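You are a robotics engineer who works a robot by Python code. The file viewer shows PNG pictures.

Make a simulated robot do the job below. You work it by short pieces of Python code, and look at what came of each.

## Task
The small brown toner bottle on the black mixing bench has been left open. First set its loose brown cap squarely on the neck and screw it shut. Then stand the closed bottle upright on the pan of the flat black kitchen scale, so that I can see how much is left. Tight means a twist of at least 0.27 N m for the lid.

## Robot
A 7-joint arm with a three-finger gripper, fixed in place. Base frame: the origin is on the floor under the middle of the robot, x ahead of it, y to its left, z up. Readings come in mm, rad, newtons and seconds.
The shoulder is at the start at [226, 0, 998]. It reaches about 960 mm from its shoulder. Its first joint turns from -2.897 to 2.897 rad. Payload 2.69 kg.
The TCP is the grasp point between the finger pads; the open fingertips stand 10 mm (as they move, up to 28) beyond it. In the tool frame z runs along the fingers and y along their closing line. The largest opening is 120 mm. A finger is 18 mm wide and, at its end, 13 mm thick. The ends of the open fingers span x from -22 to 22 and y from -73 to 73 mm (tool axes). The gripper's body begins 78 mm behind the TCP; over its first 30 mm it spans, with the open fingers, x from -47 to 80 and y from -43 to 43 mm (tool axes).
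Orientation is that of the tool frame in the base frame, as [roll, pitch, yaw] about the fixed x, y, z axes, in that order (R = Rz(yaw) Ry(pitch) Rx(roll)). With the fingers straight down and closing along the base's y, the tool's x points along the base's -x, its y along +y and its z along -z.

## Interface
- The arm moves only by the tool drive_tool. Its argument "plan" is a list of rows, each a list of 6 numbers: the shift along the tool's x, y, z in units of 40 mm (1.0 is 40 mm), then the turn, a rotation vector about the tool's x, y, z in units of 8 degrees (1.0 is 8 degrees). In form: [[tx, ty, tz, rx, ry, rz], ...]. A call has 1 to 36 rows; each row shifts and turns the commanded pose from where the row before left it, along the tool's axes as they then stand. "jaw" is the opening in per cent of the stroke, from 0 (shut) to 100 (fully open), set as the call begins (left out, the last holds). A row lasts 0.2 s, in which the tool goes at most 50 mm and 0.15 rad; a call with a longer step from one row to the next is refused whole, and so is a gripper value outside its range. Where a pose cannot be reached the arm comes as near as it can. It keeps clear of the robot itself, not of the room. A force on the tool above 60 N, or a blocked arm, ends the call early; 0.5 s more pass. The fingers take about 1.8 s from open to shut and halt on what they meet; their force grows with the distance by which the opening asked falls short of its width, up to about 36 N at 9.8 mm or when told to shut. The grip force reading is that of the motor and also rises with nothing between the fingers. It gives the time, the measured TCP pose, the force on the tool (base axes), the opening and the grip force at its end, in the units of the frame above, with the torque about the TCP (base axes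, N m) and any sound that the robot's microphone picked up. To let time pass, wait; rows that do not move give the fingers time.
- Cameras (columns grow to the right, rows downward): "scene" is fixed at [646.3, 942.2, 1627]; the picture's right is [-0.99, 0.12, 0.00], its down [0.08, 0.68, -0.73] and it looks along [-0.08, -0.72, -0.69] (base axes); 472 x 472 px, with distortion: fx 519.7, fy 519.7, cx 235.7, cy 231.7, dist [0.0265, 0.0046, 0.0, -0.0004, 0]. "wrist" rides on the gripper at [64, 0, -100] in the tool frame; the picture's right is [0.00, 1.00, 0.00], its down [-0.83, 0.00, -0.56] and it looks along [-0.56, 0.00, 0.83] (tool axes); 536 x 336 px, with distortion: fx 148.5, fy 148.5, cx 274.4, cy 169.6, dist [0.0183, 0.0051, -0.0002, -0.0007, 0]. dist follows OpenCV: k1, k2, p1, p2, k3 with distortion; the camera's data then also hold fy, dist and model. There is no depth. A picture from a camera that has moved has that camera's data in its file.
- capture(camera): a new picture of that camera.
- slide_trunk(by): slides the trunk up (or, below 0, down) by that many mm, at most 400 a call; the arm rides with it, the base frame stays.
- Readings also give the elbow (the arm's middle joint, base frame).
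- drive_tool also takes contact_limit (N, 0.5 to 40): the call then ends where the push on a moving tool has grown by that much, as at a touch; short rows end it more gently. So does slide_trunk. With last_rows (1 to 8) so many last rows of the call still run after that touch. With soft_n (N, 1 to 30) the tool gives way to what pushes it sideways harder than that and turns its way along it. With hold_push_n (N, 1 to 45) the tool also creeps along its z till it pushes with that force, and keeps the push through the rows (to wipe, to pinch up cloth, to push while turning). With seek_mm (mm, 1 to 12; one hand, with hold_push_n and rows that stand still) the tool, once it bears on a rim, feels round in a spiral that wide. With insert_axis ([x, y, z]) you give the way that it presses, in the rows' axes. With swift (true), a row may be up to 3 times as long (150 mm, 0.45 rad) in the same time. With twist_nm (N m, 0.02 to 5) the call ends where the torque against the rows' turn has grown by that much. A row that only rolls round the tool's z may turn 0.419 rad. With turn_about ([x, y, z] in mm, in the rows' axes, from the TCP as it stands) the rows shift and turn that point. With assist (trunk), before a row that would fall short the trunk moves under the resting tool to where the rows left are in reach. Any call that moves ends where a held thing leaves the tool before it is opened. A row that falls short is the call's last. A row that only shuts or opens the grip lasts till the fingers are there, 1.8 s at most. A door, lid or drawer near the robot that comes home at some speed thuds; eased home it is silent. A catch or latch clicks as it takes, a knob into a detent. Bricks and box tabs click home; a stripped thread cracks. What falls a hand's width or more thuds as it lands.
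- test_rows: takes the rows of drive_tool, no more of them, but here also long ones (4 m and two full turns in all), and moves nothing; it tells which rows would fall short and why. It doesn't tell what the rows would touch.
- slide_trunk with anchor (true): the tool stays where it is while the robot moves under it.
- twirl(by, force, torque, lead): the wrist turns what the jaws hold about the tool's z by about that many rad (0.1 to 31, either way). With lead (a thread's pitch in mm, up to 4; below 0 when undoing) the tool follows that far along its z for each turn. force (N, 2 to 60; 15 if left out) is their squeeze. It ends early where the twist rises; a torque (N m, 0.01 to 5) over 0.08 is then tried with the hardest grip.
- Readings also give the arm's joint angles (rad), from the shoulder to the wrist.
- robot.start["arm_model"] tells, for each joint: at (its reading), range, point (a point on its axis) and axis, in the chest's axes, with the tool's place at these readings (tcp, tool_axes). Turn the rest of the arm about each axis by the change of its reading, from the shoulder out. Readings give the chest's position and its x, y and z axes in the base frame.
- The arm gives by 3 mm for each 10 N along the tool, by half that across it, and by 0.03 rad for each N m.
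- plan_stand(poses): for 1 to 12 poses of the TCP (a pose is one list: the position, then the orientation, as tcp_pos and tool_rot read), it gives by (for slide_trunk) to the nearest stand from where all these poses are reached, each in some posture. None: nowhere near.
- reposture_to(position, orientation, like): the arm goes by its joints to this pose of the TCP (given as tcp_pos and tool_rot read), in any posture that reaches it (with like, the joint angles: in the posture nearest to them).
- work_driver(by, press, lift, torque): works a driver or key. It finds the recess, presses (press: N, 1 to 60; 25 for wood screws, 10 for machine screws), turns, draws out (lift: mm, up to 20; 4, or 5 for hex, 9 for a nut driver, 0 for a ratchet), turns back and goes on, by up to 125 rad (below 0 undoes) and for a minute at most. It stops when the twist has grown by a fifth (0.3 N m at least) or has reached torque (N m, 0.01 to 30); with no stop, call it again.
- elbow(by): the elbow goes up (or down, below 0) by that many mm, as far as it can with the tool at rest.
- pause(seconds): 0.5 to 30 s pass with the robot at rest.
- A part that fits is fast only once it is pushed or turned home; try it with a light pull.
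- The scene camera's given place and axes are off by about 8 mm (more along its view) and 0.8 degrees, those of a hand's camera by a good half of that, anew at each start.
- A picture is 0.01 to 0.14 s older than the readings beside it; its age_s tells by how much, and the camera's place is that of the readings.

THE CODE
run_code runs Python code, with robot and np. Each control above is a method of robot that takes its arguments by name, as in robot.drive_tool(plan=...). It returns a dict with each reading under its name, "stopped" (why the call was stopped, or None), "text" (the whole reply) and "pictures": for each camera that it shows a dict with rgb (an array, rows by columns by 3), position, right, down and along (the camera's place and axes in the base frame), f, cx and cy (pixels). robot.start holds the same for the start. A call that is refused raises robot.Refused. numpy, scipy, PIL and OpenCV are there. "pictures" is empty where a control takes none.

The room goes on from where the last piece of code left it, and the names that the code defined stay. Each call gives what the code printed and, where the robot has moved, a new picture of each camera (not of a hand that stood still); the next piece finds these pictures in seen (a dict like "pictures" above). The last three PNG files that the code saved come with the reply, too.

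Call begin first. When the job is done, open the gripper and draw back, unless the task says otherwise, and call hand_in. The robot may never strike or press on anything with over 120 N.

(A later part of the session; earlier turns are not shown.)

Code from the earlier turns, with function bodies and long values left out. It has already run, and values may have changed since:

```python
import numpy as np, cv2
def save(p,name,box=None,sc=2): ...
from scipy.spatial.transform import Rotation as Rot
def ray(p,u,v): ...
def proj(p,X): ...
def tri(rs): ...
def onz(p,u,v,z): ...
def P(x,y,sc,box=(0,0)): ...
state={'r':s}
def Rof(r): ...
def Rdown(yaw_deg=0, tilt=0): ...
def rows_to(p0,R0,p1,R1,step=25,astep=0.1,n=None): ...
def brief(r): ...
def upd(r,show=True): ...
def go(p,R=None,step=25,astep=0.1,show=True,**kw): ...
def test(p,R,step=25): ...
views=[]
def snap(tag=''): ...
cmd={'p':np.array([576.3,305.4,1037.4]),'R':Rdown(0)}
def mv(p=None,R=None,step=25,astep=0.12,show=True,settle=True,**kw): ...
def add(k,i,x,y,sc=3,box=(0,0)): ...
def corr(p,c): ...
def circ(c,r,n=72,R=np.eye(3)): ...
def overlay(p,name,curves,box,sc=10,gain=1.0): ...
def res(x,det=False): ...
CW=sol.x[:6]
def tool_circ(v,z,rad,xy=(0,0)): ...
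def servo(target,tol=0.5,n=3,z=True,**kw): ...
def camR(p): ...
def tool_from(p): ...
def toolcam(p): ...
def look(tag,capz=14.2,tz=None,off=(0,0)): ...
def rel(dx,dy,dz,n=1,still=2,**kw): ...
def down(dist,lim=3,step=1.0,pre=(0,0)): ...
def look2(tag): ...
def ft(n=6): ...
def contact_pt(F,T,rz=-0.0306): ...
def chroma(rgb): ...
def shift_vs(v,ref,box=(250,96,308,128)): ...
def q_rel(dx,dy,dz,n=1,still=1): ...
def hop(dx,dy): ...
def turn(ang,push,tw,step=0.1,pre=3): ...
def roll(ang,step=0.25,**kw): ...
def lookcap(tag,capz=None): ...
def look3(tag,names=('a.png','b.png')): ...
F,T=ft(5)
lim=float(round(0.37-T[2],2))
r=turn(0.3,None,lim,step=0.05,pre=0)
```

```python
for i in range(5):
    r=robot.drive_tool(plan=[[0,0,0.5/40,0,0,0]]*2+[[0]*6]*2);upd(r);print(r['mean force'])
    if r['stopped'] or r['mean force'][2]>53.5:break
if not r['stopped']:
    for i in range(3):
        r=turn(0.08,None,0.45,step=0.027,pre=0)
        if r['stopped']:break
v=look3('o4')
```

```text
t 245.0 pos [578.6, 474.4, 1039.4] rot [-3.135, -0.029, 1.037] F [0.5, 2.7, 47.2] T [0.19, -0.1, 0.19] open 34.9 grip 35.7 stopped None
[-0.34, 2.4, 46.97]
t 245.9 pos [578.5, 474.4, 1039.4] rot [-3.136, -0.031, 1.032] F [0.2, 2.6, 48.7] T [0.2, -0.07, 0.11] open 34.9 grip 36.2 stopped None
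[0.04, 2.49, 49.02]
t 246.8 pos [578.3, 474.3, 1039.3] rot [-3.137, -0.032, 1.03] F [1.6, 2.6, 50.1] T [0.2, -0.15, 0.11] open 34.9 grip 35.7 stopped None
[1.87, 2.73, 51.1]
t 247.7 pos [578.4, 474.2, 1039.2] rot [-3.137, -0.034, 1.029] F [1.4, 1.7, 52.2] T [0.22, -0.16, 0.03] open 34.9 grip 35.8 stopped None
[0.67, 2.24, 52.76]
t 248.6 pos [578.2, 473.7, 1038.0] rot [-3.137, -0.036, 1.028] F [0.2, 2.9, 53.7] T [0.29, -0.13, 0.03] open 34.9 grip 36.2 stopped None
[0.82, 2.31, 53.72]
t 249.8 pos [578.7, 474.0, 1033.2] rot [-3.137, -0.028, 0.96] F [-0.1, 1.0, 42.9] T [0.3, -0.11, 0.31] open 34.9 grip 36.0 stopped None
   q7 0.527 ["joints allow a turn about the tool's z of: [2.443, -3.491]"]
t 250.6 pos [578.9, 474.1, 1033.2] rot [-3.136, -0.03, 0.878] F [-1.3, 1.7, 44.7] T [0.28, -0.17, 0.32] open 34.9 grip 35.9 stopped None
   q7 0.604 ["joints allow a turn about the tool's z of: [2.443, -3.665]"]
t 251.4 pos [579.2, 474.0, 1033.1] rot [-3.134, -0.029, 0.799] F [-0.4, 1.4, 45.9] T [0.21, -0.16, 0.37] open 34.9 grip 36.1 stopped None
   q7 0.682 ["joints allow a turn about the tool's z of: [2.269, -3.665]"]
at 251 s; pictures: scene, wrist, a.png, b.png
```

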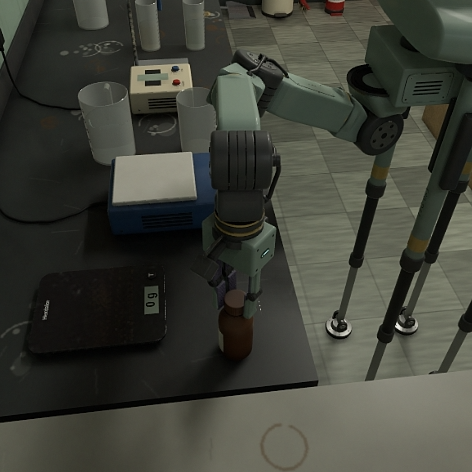

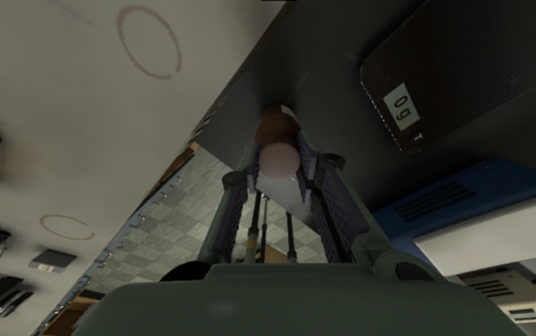

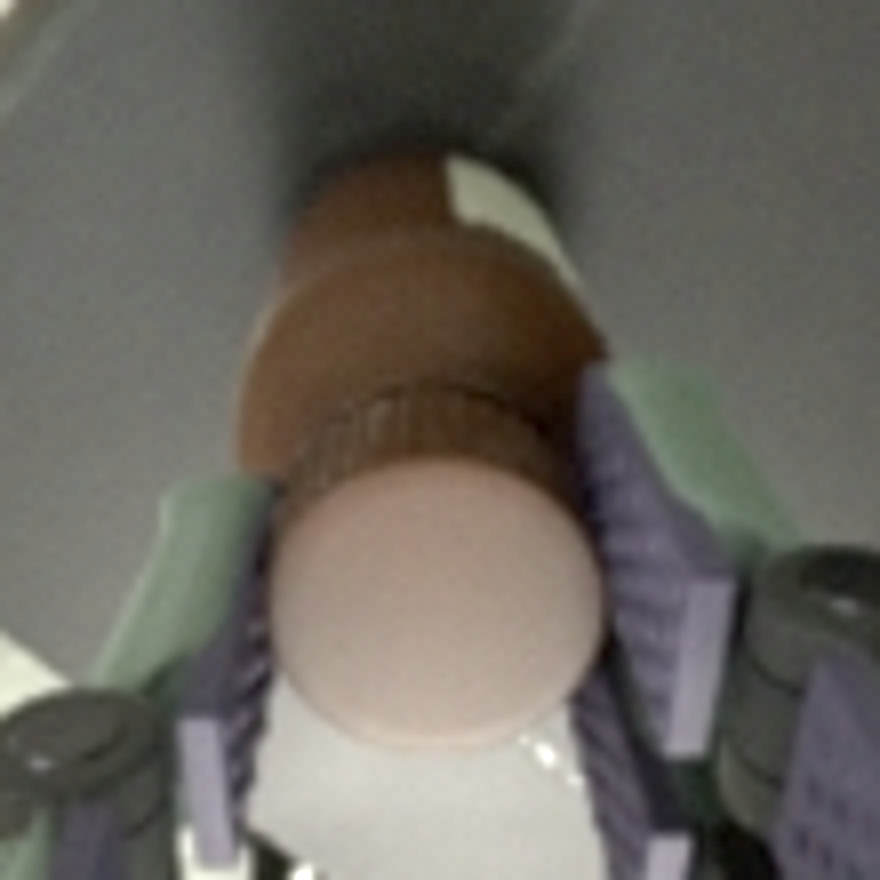

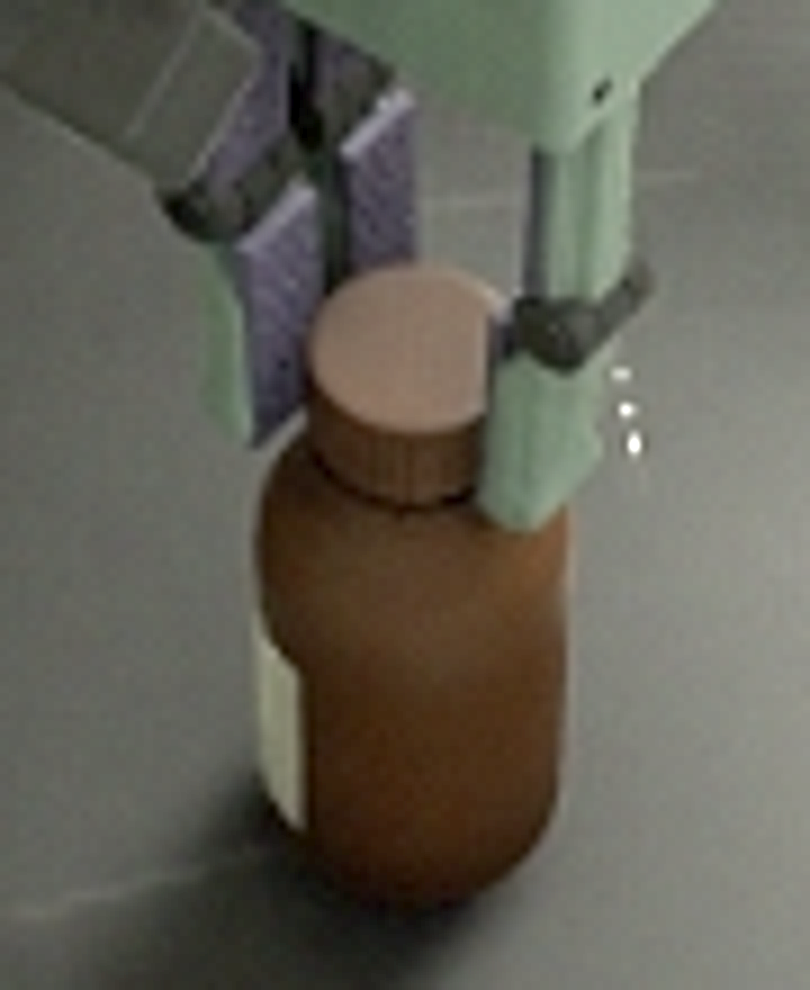

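```python
r=upd(robot.drive_tool(plan=[[0]*6]*14,hold_push_n=2))
F,T=ft(2);print(F.round(2),T.round(3))
r=upd(robot.drive_tool(plan=[[0]*6]*4,jaw=50))
cmd['p']=np.array(r['tcp_pos']);cmd['R']=Rof(r)
mv(cmd['p']+[0,0,55],step=8)
v=look3('p0')
w=corr(views[3]['w'],CW)
for c in [(700,517),(905,517),(895,686),(725,686)]:print(onz(w,*P(*c,3),918).round(0))
def eul(R):return list(map(float,Rot.from_matrix(R).as_euler('xyz')))
for p,R in [([800,372,1060],Rdown(0)),([785,372,1060],Rdown(0)),([805,372,975],Rdown(25,-30)),([805,372,975],Rdown(25,30)),([805,372,975],Rdown(25,-45))]:
    try: print(p,(R[:,2]).round(2),robot.plan_stand(poses=[p+eul(R)])['text'])
    except Exception as e: print(e)
```

```text
t 254.3 pos [582.4, 473.8, 1033.8] rot [-3.137, -0.005, 0.785] F [-1.5, 1.1, 2.2] T [0.21, 0.06, 0.02] open 34.9 grip 36.0 stopped None
[-0.44  0.32  1.95] [0.14  0.03  0.005]
t 257.1 pos [582.1, 473.9, 1033.7] rot [-3.138, -0.006, 0.786] F [0.2, 0.4, -0.4] T [0.02, 0.0, 0.02] open 60.5 grip 0.0 stopped None
t 259.0 pos [583.6, 472.0, 1087.3] rot [-3.138, -0.005, 0.785] F [0.4, -0.1, 0.0] T [0.01, 0.0, -0.02] open 60.5 grip 0.1 stopped None
   elbow [493.2, 147.0, 1190.1] q [-0.379, 2.14, -1.566, 0.939, -1.096, 1.89, 0.614]
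[692. 298. 918.]
[694. 456. 918.]
[907. 466. 918.]
[905. 290. 918.]
[800, 372, 1060] [ 0.  0. -1.] by: None
[785, 372, 1060] [ 0.  0. -1.] by: None
[805, 372, 975] [ 0.45  0.21 -0.87] by: 0.0
[805, 372, 975] [-0.45 -0.21 -0.87] by: None
[805, 372, 975] [ 0.64  0.3  -0.71] by: 0.0
at 259 s; pictures: scene, wrist, a.png, b.png
```

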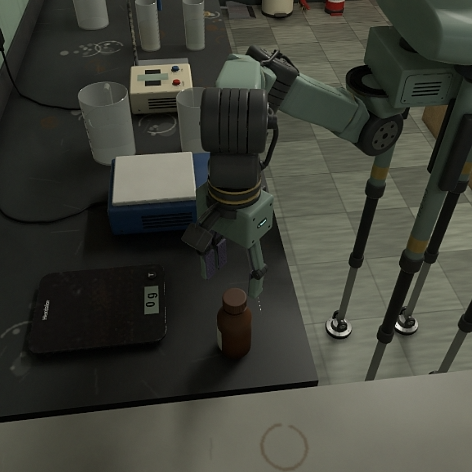

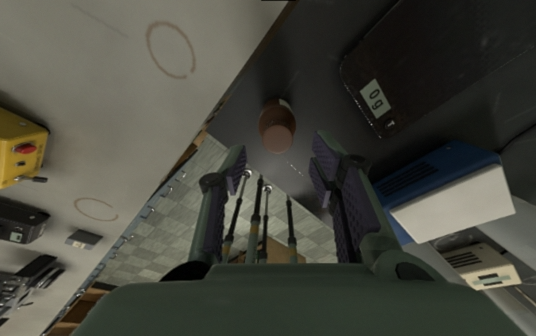

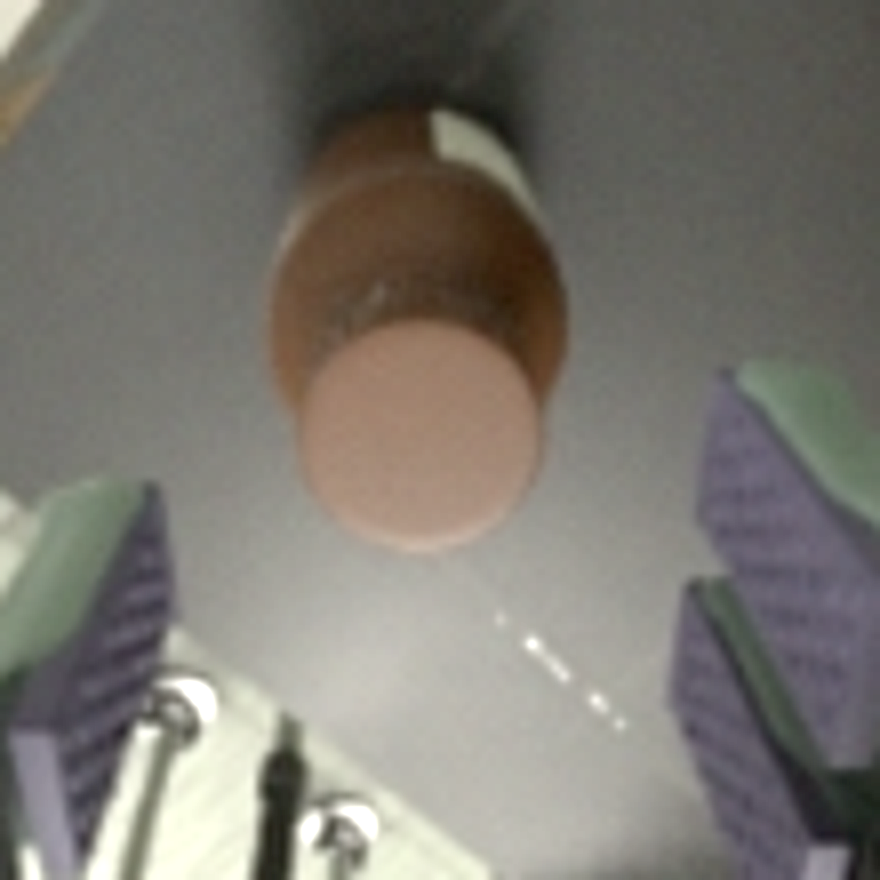

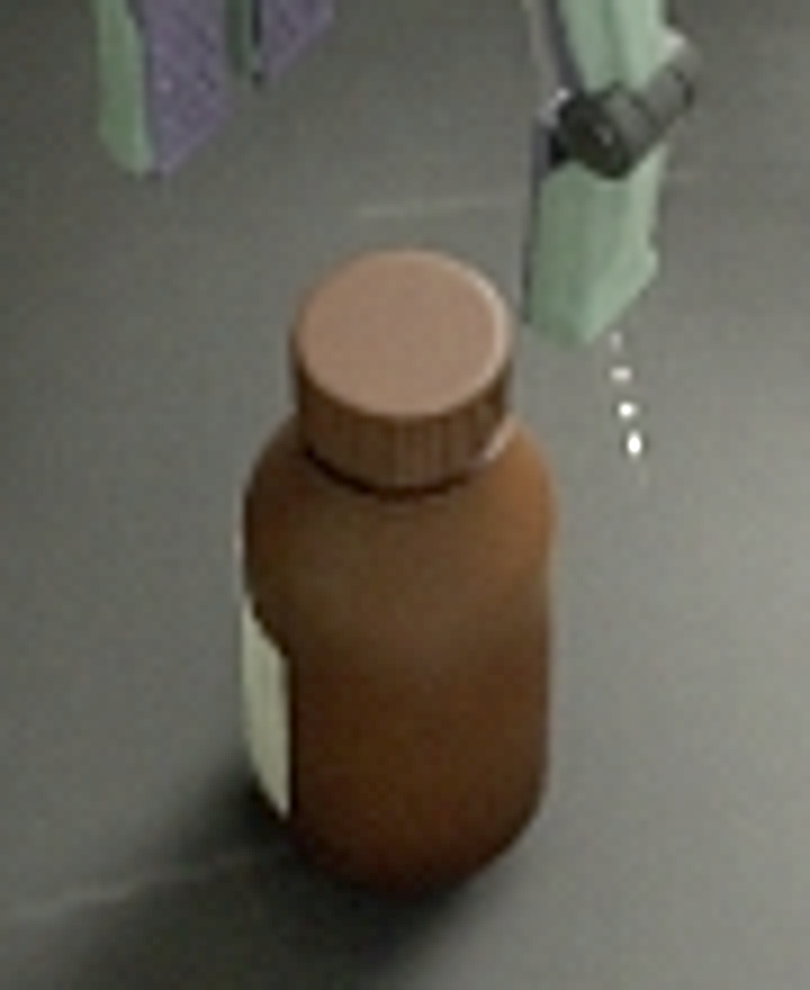

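```python
Bp=onz(corr(v['w'],CW),*P(420,435,8,(225,85)),1024.6);print(Bp)
Rg=Rdown(-135,40);print(Rg.round(2))
A=np.array([Bp[0],Bp[1],958.]);G=A-10*Rg[:,2];PRE=G-110*Rg[:,2];print(G,PRE)
Rp=Rdown(-150,40);Ap=np.array([808,376,958+19.]);Gp=Ap-10*Rp[:,2]
for p,R in [(G,Rg),(PRE,Rg),(Gp,Rp),(Gp+[0,0,40],Rp),(Gp-100*Rp[:,2],Rp)]:
    print(robot.plan_stand(poses=[list(map(float,p))+eul(R)])['text'])
print(test([545,435,1095],Rg))
cmd['R']=Rdown(-135)@Rot.from_rotvec([0,0,0]).as_matrix() if False else cmd['R']
mv([545,435,1095],Rg,step=10,astep=0.07,jaw=80)
mv(PRE,Rg,step=8,contact_limit=5)
v=snap('q0');save(v['w'],'a.png',None,3);save(v['s'],'b.png',(120,60,400,400),3.5)
```

```text
[ 583.05167011  472.83172557 1024.6       ]
[[ 0.54  0.71  0.45]
 [ 0.54 -0.71  0.45]
 [ 0.64  0.   -0.77]]
[578.50647534 468.28653079 965.66044443] [ 528.50933279  418.28938825 1049.92533317]
by: 0.0
by: 0.0
by: 0.0
by: 0.0
by: 0.0
every row is in reach
t 261.6 pos [545.3, 433.7, 1093.9] rot [-3.139, -0.694, 0.786] F [-1.3, 0.2, -0.7] T [0.0, -0.03, -0.02] open 96.6 grip 0.0 stopped None
   elbow [555.2, 5.5, 1155.9] q [0.077, 1.97, -1.084, 1.892, -1.656, 1.578, 1.115]
t 264.3 pos [528.9, 416.8, 1048.3] rot [-3.139, -0.694, 0.786] F [1.1, 0.1, -0.6] T [0.0, 0.03, -0.01] open 96.6 grip 0.1 stopped None
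   elbow [564.0, -4.3, 1119.9] q [0.099, 1.871, -1.084, 2.047, -1.73, 1.611, 1.203]
at 264 s; pictures: scene, wrist, a.png, b.png
```

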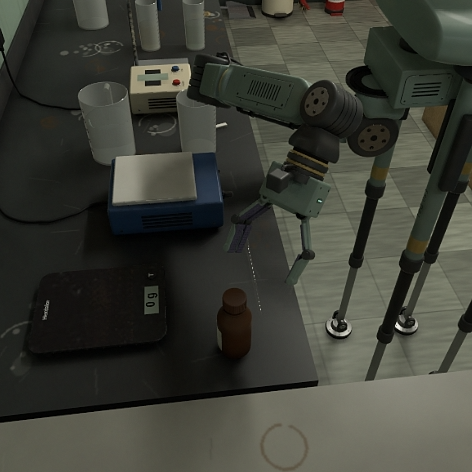

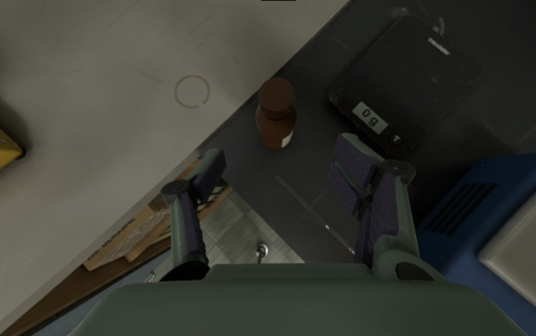

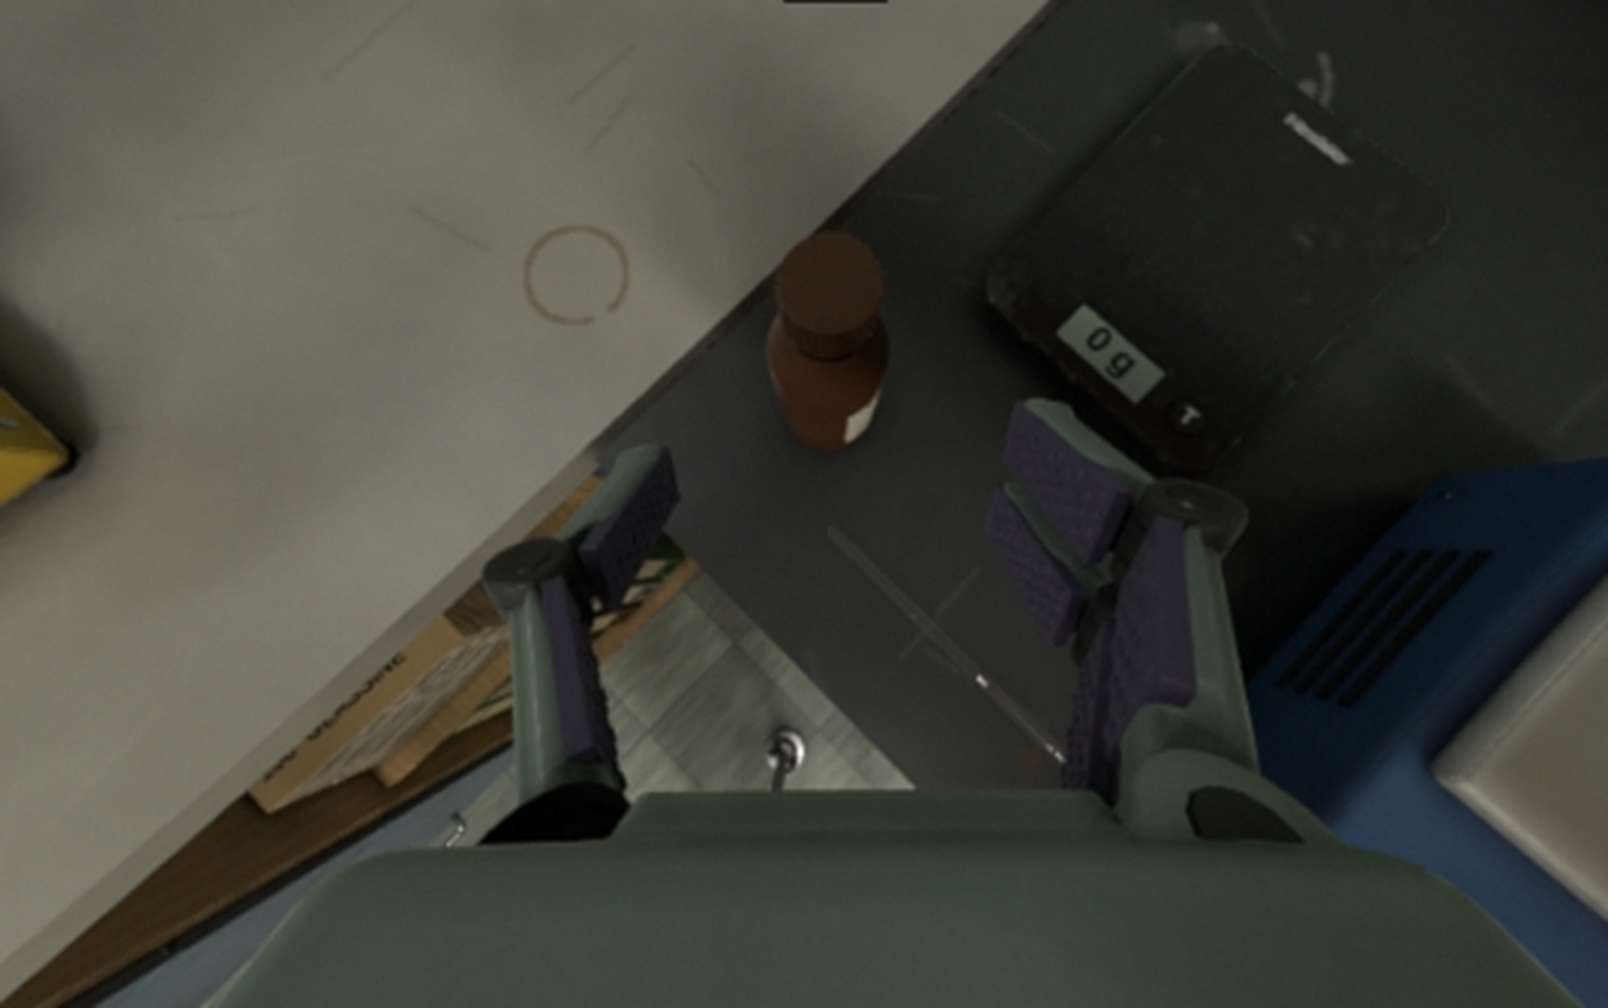

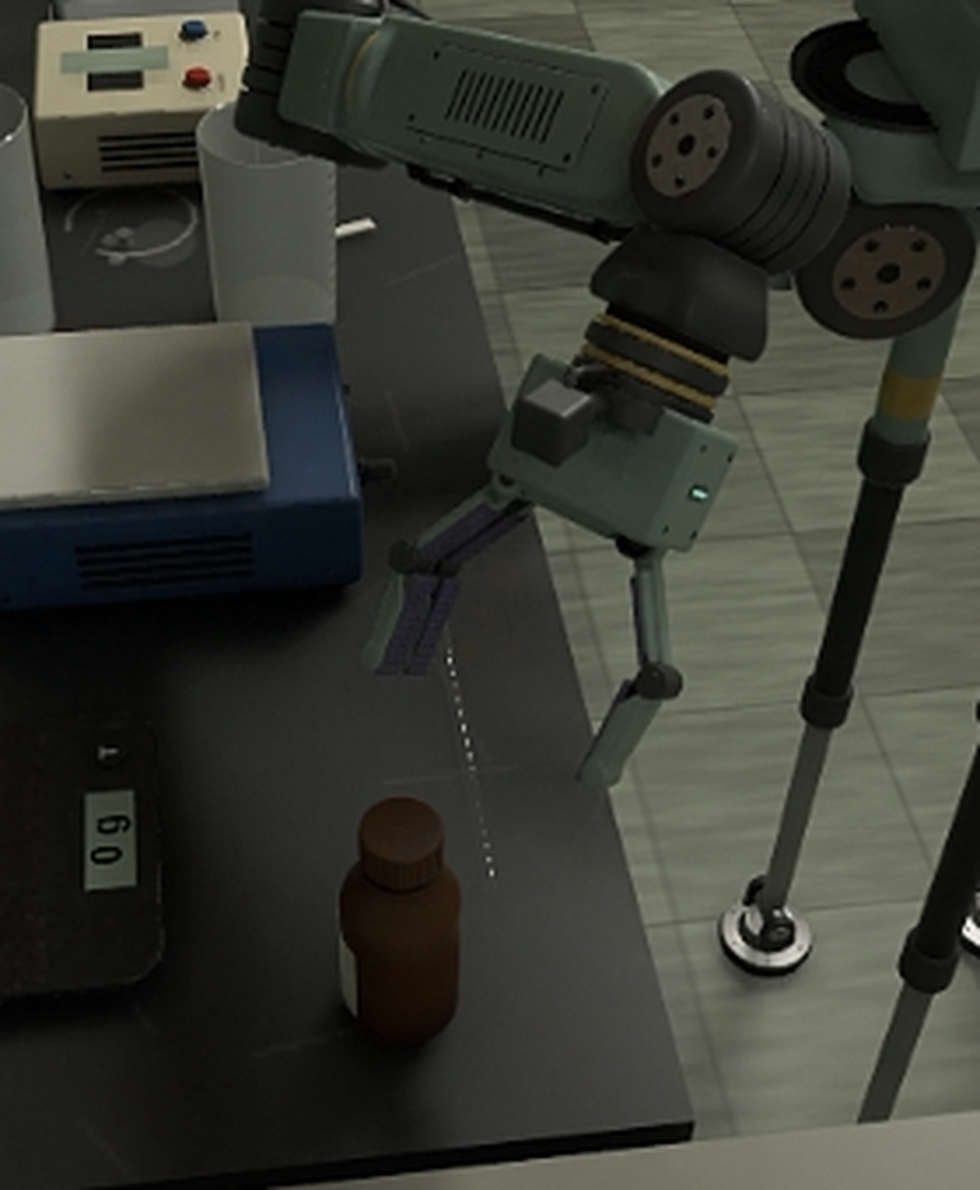

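```python
r=upd(robot.slide_trunk(by=30,anchor=True));print(r['elbow'])
r=upd(robot.elbow(by=30));print(r['elbow'],r['joint angles'])
mv(G-50*Rg[:,2],Rg,step=6,contact_limit=4)
v=snap('q1');w=corr(v['w'],CW)
overlay(w,'a.png',[circ([Bp[0],Bp[1],1024.6],18.1),circ([Bp[0],Bp[1],982],26.3),circ([Bp[0],Bp[1],905],26.3)],(190,30,370,210),6,1.8)
save(v['s'],'b.png',(120,60,400,400),3.5)
```

```text
t 265.2 pos [528.7, 417.2, 1048.3] rot [-3.139, -0.696, 0.786] F [0.6, -0.5, 0.1] T [0.0, -0.01, 0.0] open 96.6 grip 0.0 stopped None
[572.9, -2.1, 1128.6]
t 265.9 pos [528.9, 417.2, 1048.5] rot [3.139, -0.695, 0.782] F [-0.7, -0.4, 0.3] T [-0.02, -0.01, -0.03] open 96.6 grip 0.1 stopped None
[561.6, -17.4, 1164.0] [0.148, 1.925, -1.182, 2.101, -1.728, 1.487, 1.257]
t 268.9 pos [555.5, 443.8, 1001.2] rot [-3.14, -0.693, 0.783] F [-0.6, 0.9, -0.1] T [0.0, 0.03, 0.02] open 96.6 grip 0.1 stopped None
   elbow [568.9, -6.4, 1138.4] q [0.105, 1.868, -1.314, 2.053, -1.841, 1.408, 1.244]
at 269 s; pictures: scene, wrist, a.png, b.png
```

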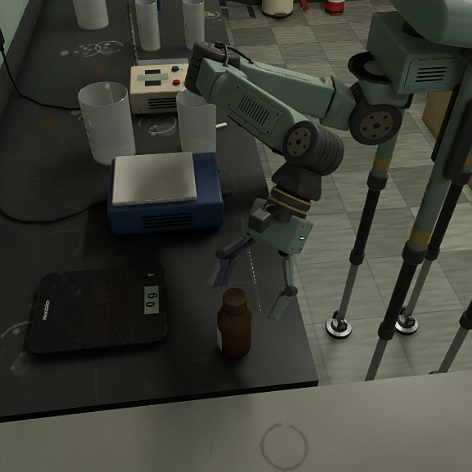

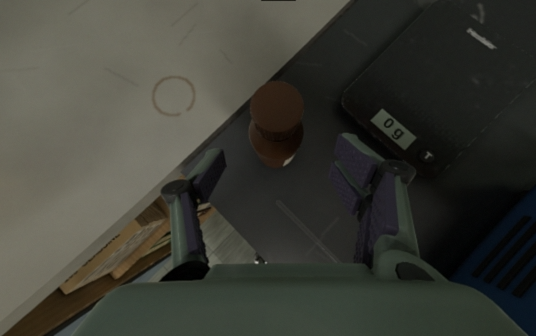

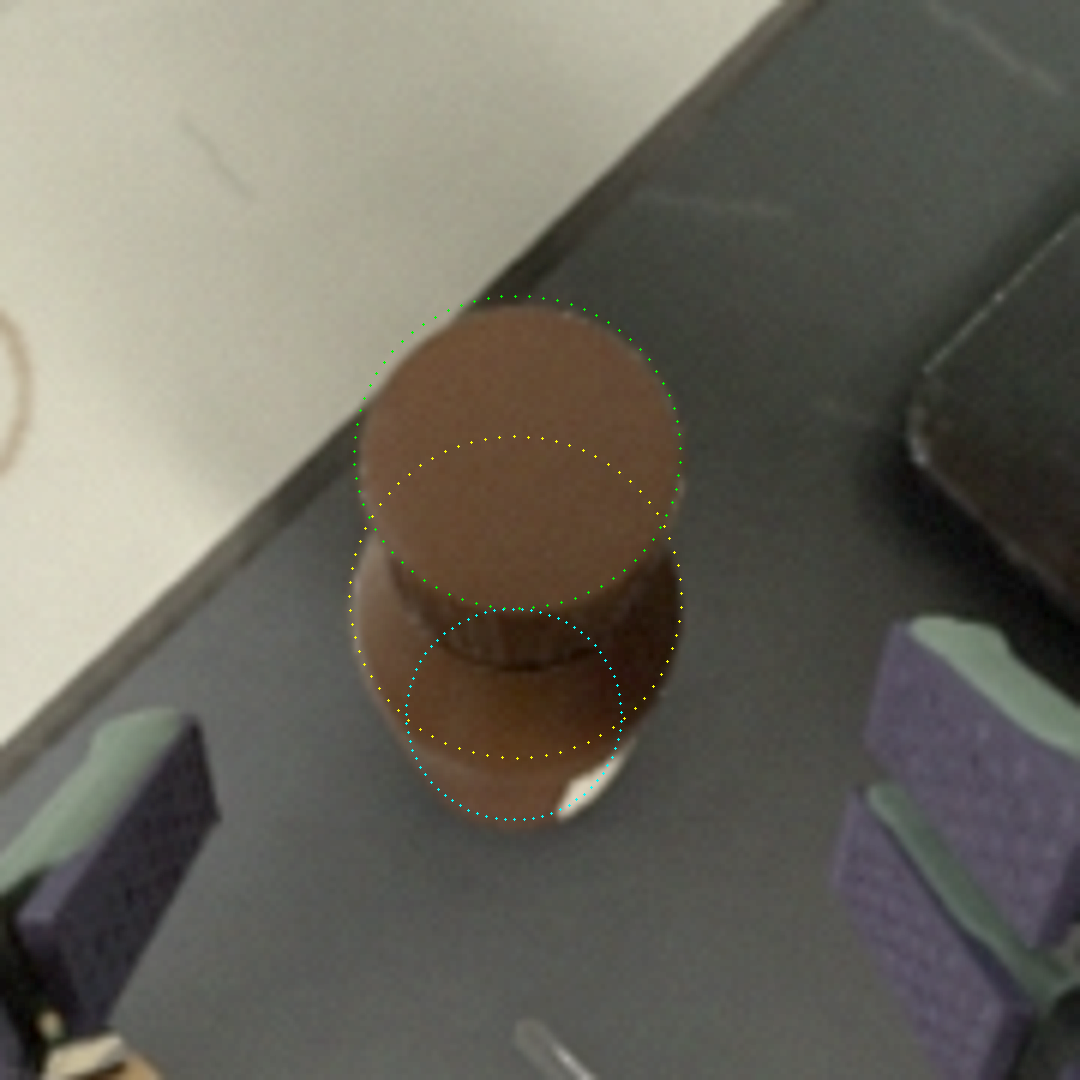

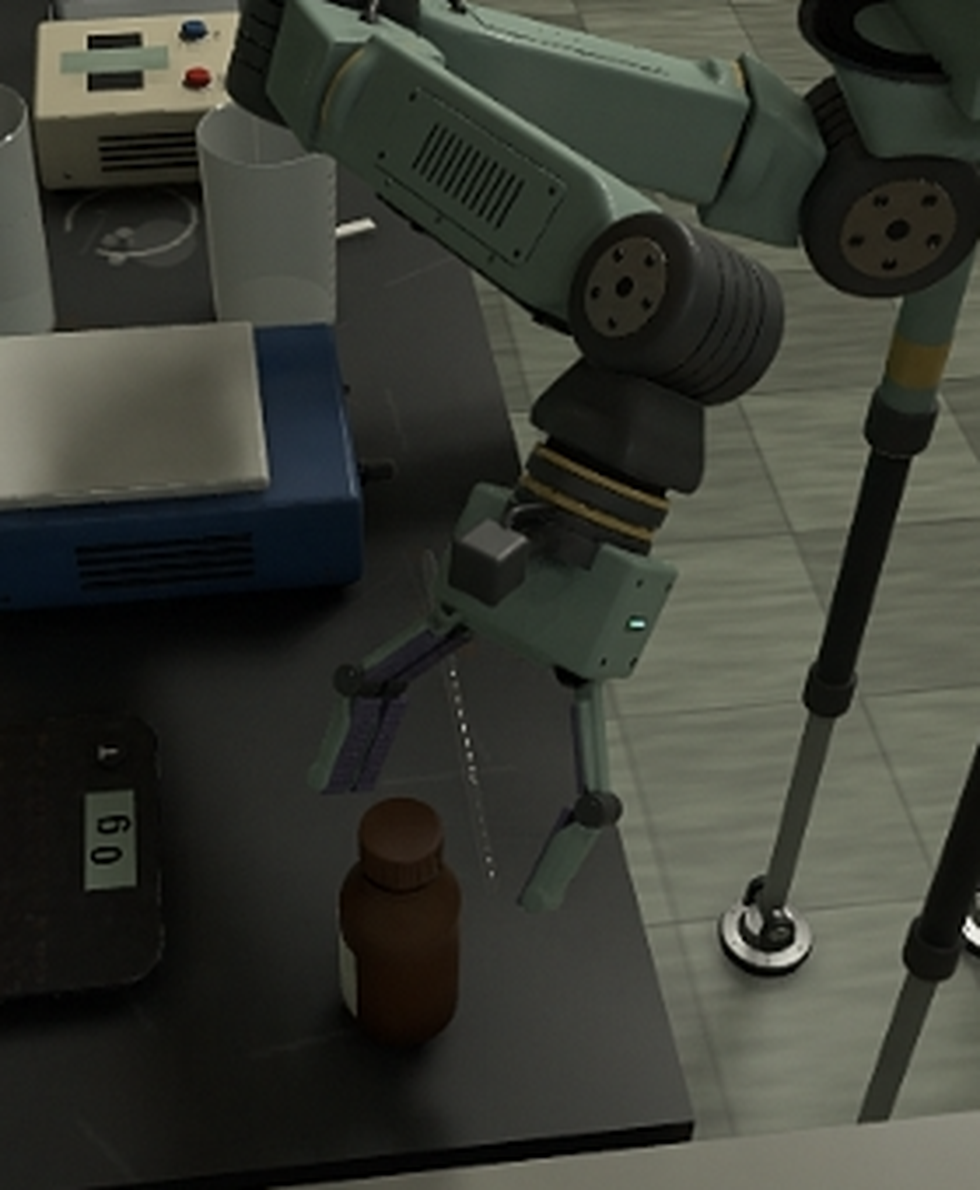

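```python
mv(G+[0,0,1.5],Rg,step=5,contact_limit=3)
v=snap('q2');w=toolcam(v['w'])
up=Rg.T@np.array([0,0,1.]);Rb=Rg.T
def tb(h,rad): return circ(np.array([0,0,10])+up*(h-958),rad,R=Rb)
overlay(w,'a.png',[tb(1024.6,18.1),tb(982,26.3),tb(905,26.3)],(170,10,390,230),5,1.8)
save(v['s'],'b.png',(120,60,400,400),3.5)
```

```text
t 271.4 pos [577.0, 466.2, 964.9] rot [-3.14, -0.693, 0.783] F [-0.1, 0.6, -0.1] T [0.01, 0.01, -0.01] open 96.6 grip 0.1 stopped None
   elbow [575.3, 11.8, 1121.3] q [0.059, 1.82, -1.412, 1.99, -1.927, 1.351, 1.234]
at 271 s; pictures: scene, wrist, a.png, b.png
```

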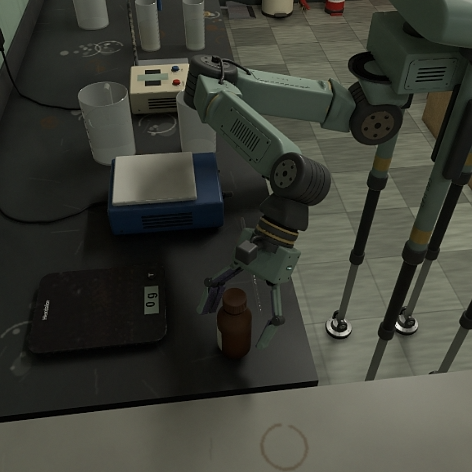

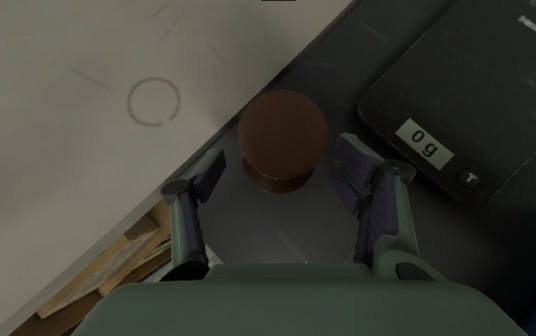

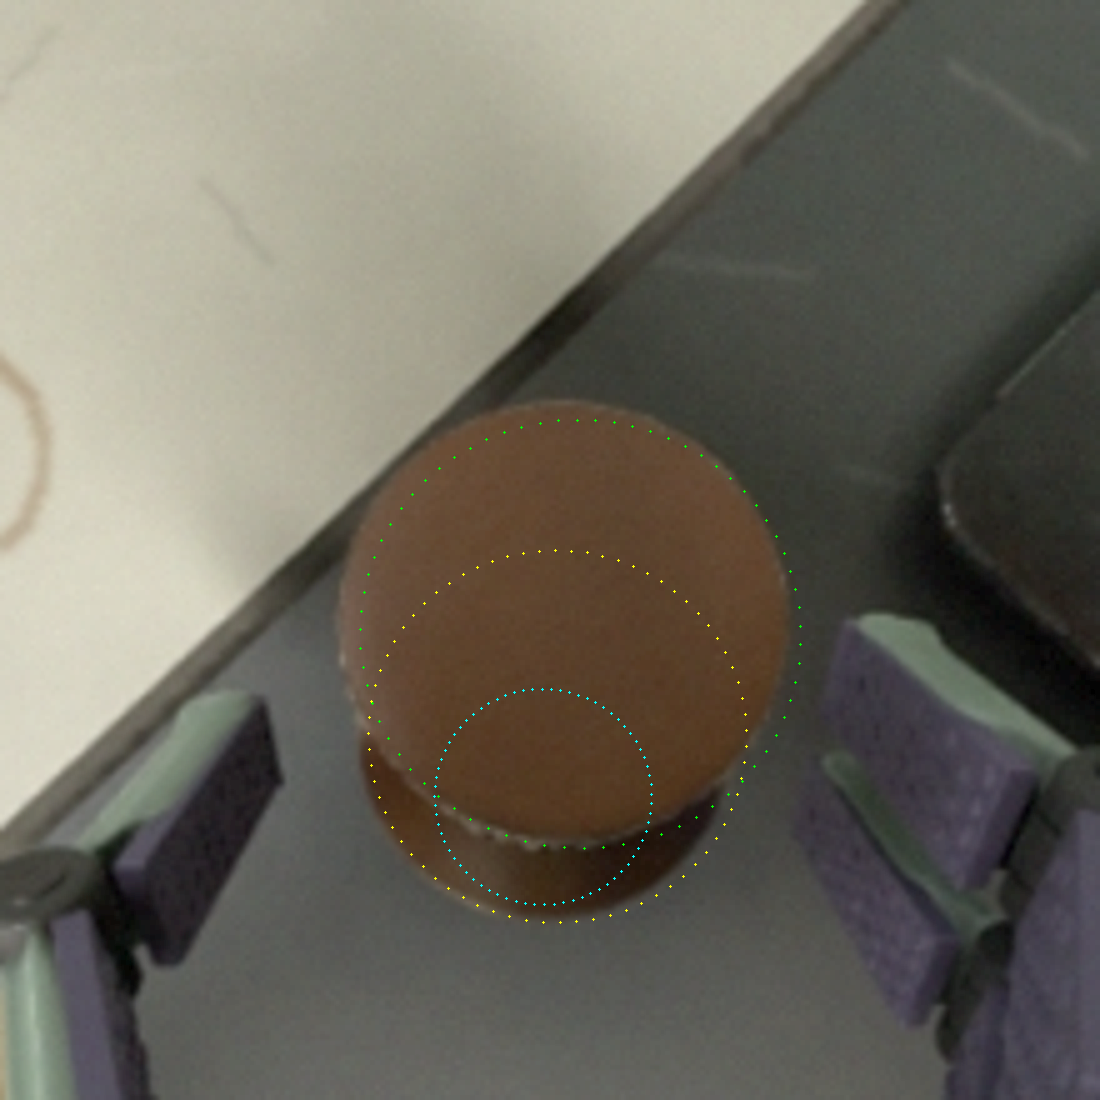

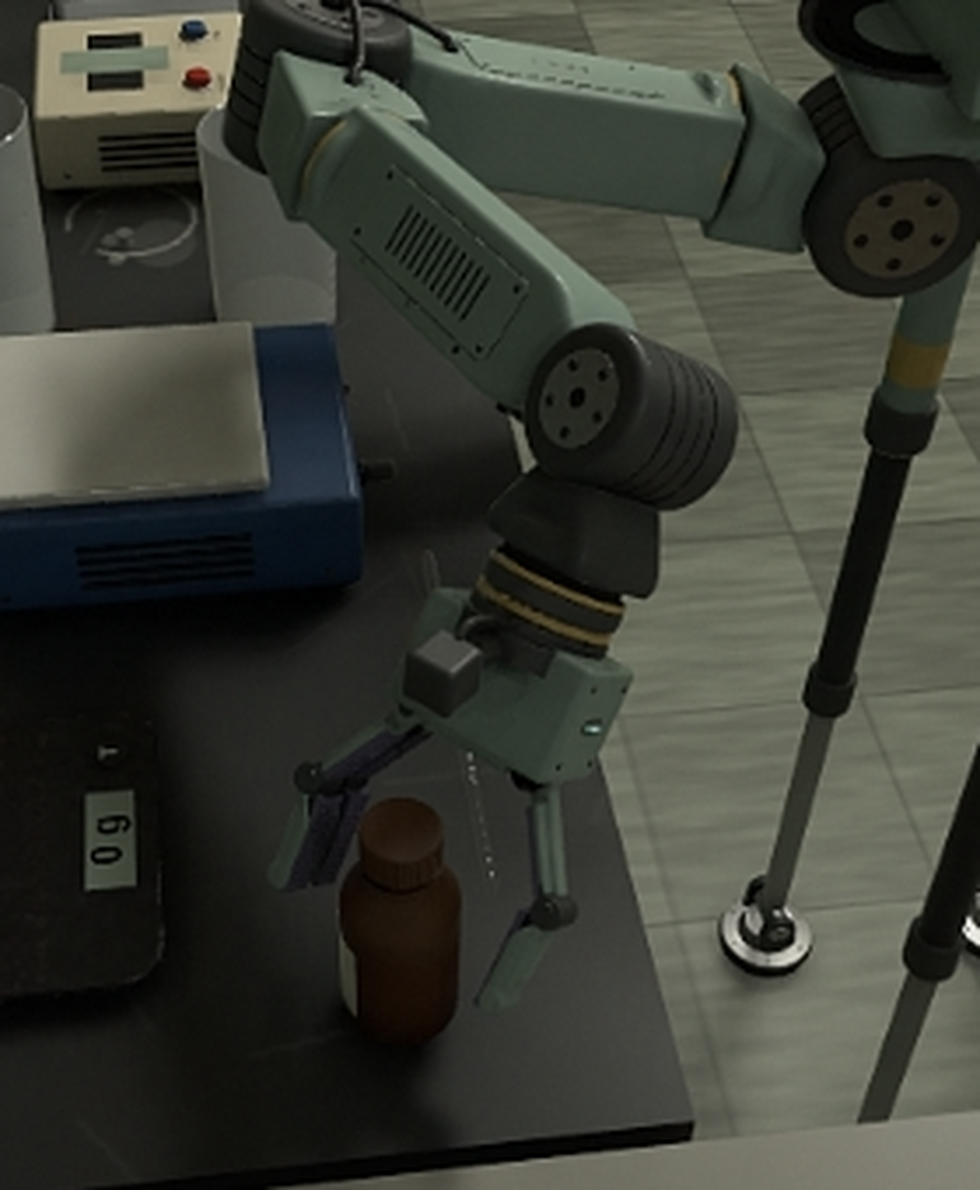

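```python
rel(0.5,-0.7,0)
r=upd(robot.drive_tool(plan=[[0]*6]*4,jaw=50))
r=upd(robot.drive_tool(plan=[[0]*6]*4,jaw=37))
F,T=ft(2);print(F.round(2),T.round(3))
gz=state['r']['tcp_pos'][2]
mv(cmd['p']+[0,0,15],step=3)
F,T=ft(2);print(F.round(2),T.round(3))
v=snap('q3');w=toolcam(v['w'])
overlay(w,'a.png',[tb(1024.6,18.1),tb(982,26.3),tb(905,26.3)],(170,10,390,230),5,1.8)
overlay(v['s'],'b.png',[],(180,230,320,380),7,1.8)
```

```text
t 272.1 pos [577.7, 467.4, 964.4] rot [-3.14, -0.693, 0.783] F [-0.6, -0.8, -0.5] T [0.0, 0.03, 0.01] open 96.6 grip 0.0 stopped None
t 273.7 pos [577.7, 467.4, 964.4] rot [-3.14, -0.693, 0.783] F [-0.6, -0.1, 0.0] T [0.02, 0.01, 0.03] open 60.7 grip 0.1 stopped None
t 275.3 pos [577.8, 467.4, 964.4] rot [-3.14, -0.693, 0.783] F [-0.4, -0.8, -0.3] T [-0.03, -0.04, 0.0] open 53.3 grip 29.7 stopped None
[-0.02 -0.04  0.38] [ 0.005 -0.01  -0.02 ]
t 277.8 pos [578.5, 467.5, 978.9] rot [-3.141, -0.691, 0.784] F [0.5, 0.7, -3.0] T [-0.02, 0.02, 0.01] open 53.3 grip 30.2 stopped None
   elbow [574.1, 16.1, 1127.2] q [0.056, 1.836, -1.388, 1.972, -1.897, 1.363, 1.216]
[ 0.03  0.04 -2.42] [-0.035 -0.005  0.005]
at 279 s; pictures: scene, wrist, a.png, b.png
```

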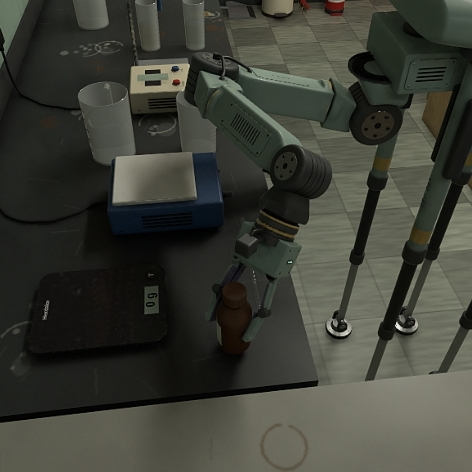

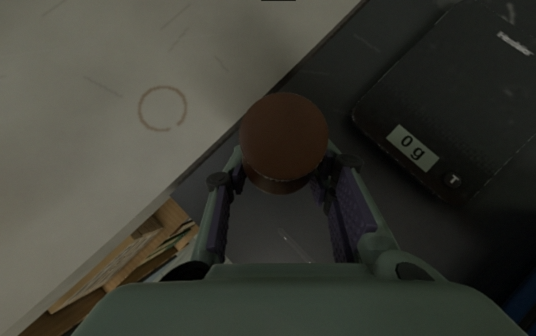

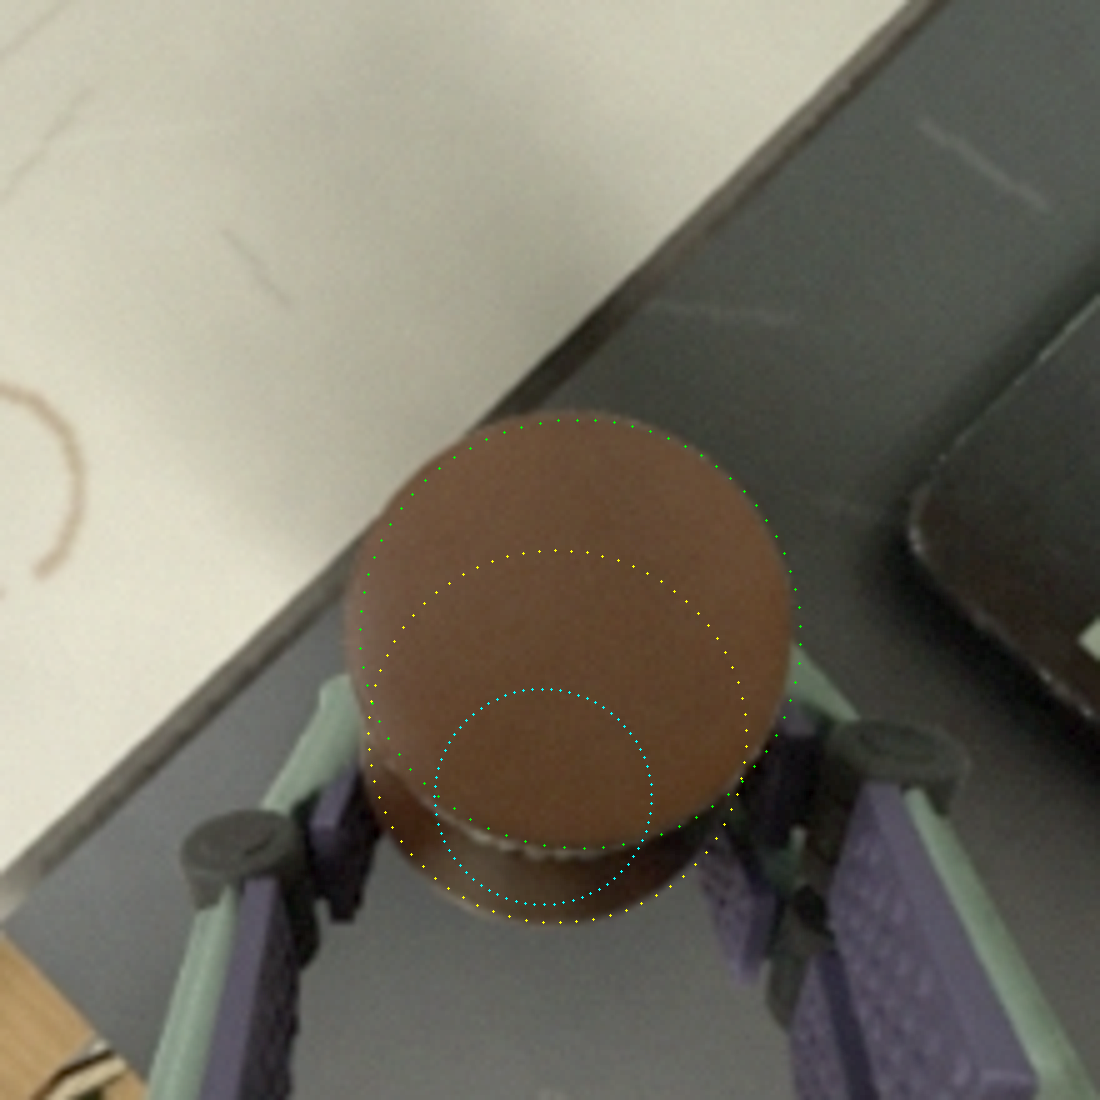

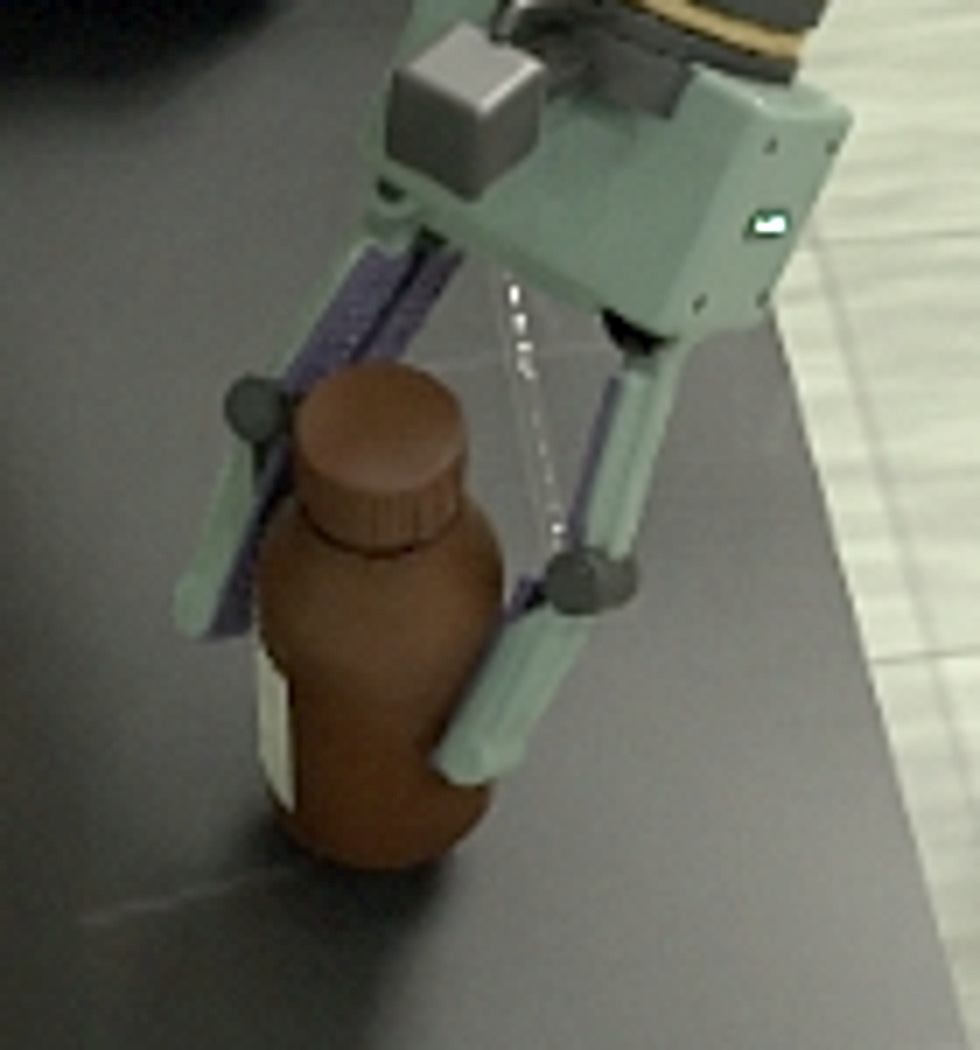

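```python
mv(cmd['p']+[0,0,40],step=8)
Rp=Rdown(-145,40);Gp=np.array([808,376,958+19.])-10*Rp[:,2]
print(test(Gp+[0,0,35],Rp))
mv(Gp+[0,0,35],Rp,step=12)
mv(Gp+[0,0,12],Rp,step=5,contact_limit=3)
v=snap('r0');save(v['w'],'a.png',None,3)
overlay(v['s'],'b.png',[],(10,170,220,380),5,1.8)
```

```text
t 280.3 pos [578.8, 466.7, 1019.2] rot [-3.14, -0.693, 0.783] F [0.7, -0.5, -1.9] T [-0.04, -0.02, 0.03] open 53.3 grip 29.8 stopped None
   elbow [568.5, 18.7, 1147.2] q [0.054, 1.881, -1.321, 1.925, -1.822, 1.398, 1.169]
every row is in reach
t 285.3 pos [801.7, 371.0, 1017.2] rot [3.133, -0.696, 0.616] F [0.3, 0.5, -1.7] T [-0.03, 0.01, 0.02] open 53.3 grip 30.0 stopped None
   elbow [575.3, -50.2, 1116.0] q [0.246, 1.798, -1.361, 1.567, -1.824, 1.271, 0.782]
t 286.9 pos [803.2, 370.9, 993.6] rot [3.133, -0.696, 0.616] F [0.5, -1.1, -2.5] T [-0.03, 0.04, -0.02] open 53.3 grip 30.2 stopped None
   elbow [575.3, -52.5, 1103.3] q [0.253, 1.77, -1.389, 1.59, -1.855, 1.246, 0.801]
at 287 s; pictures: scene, wrist, a.png, b.png
```

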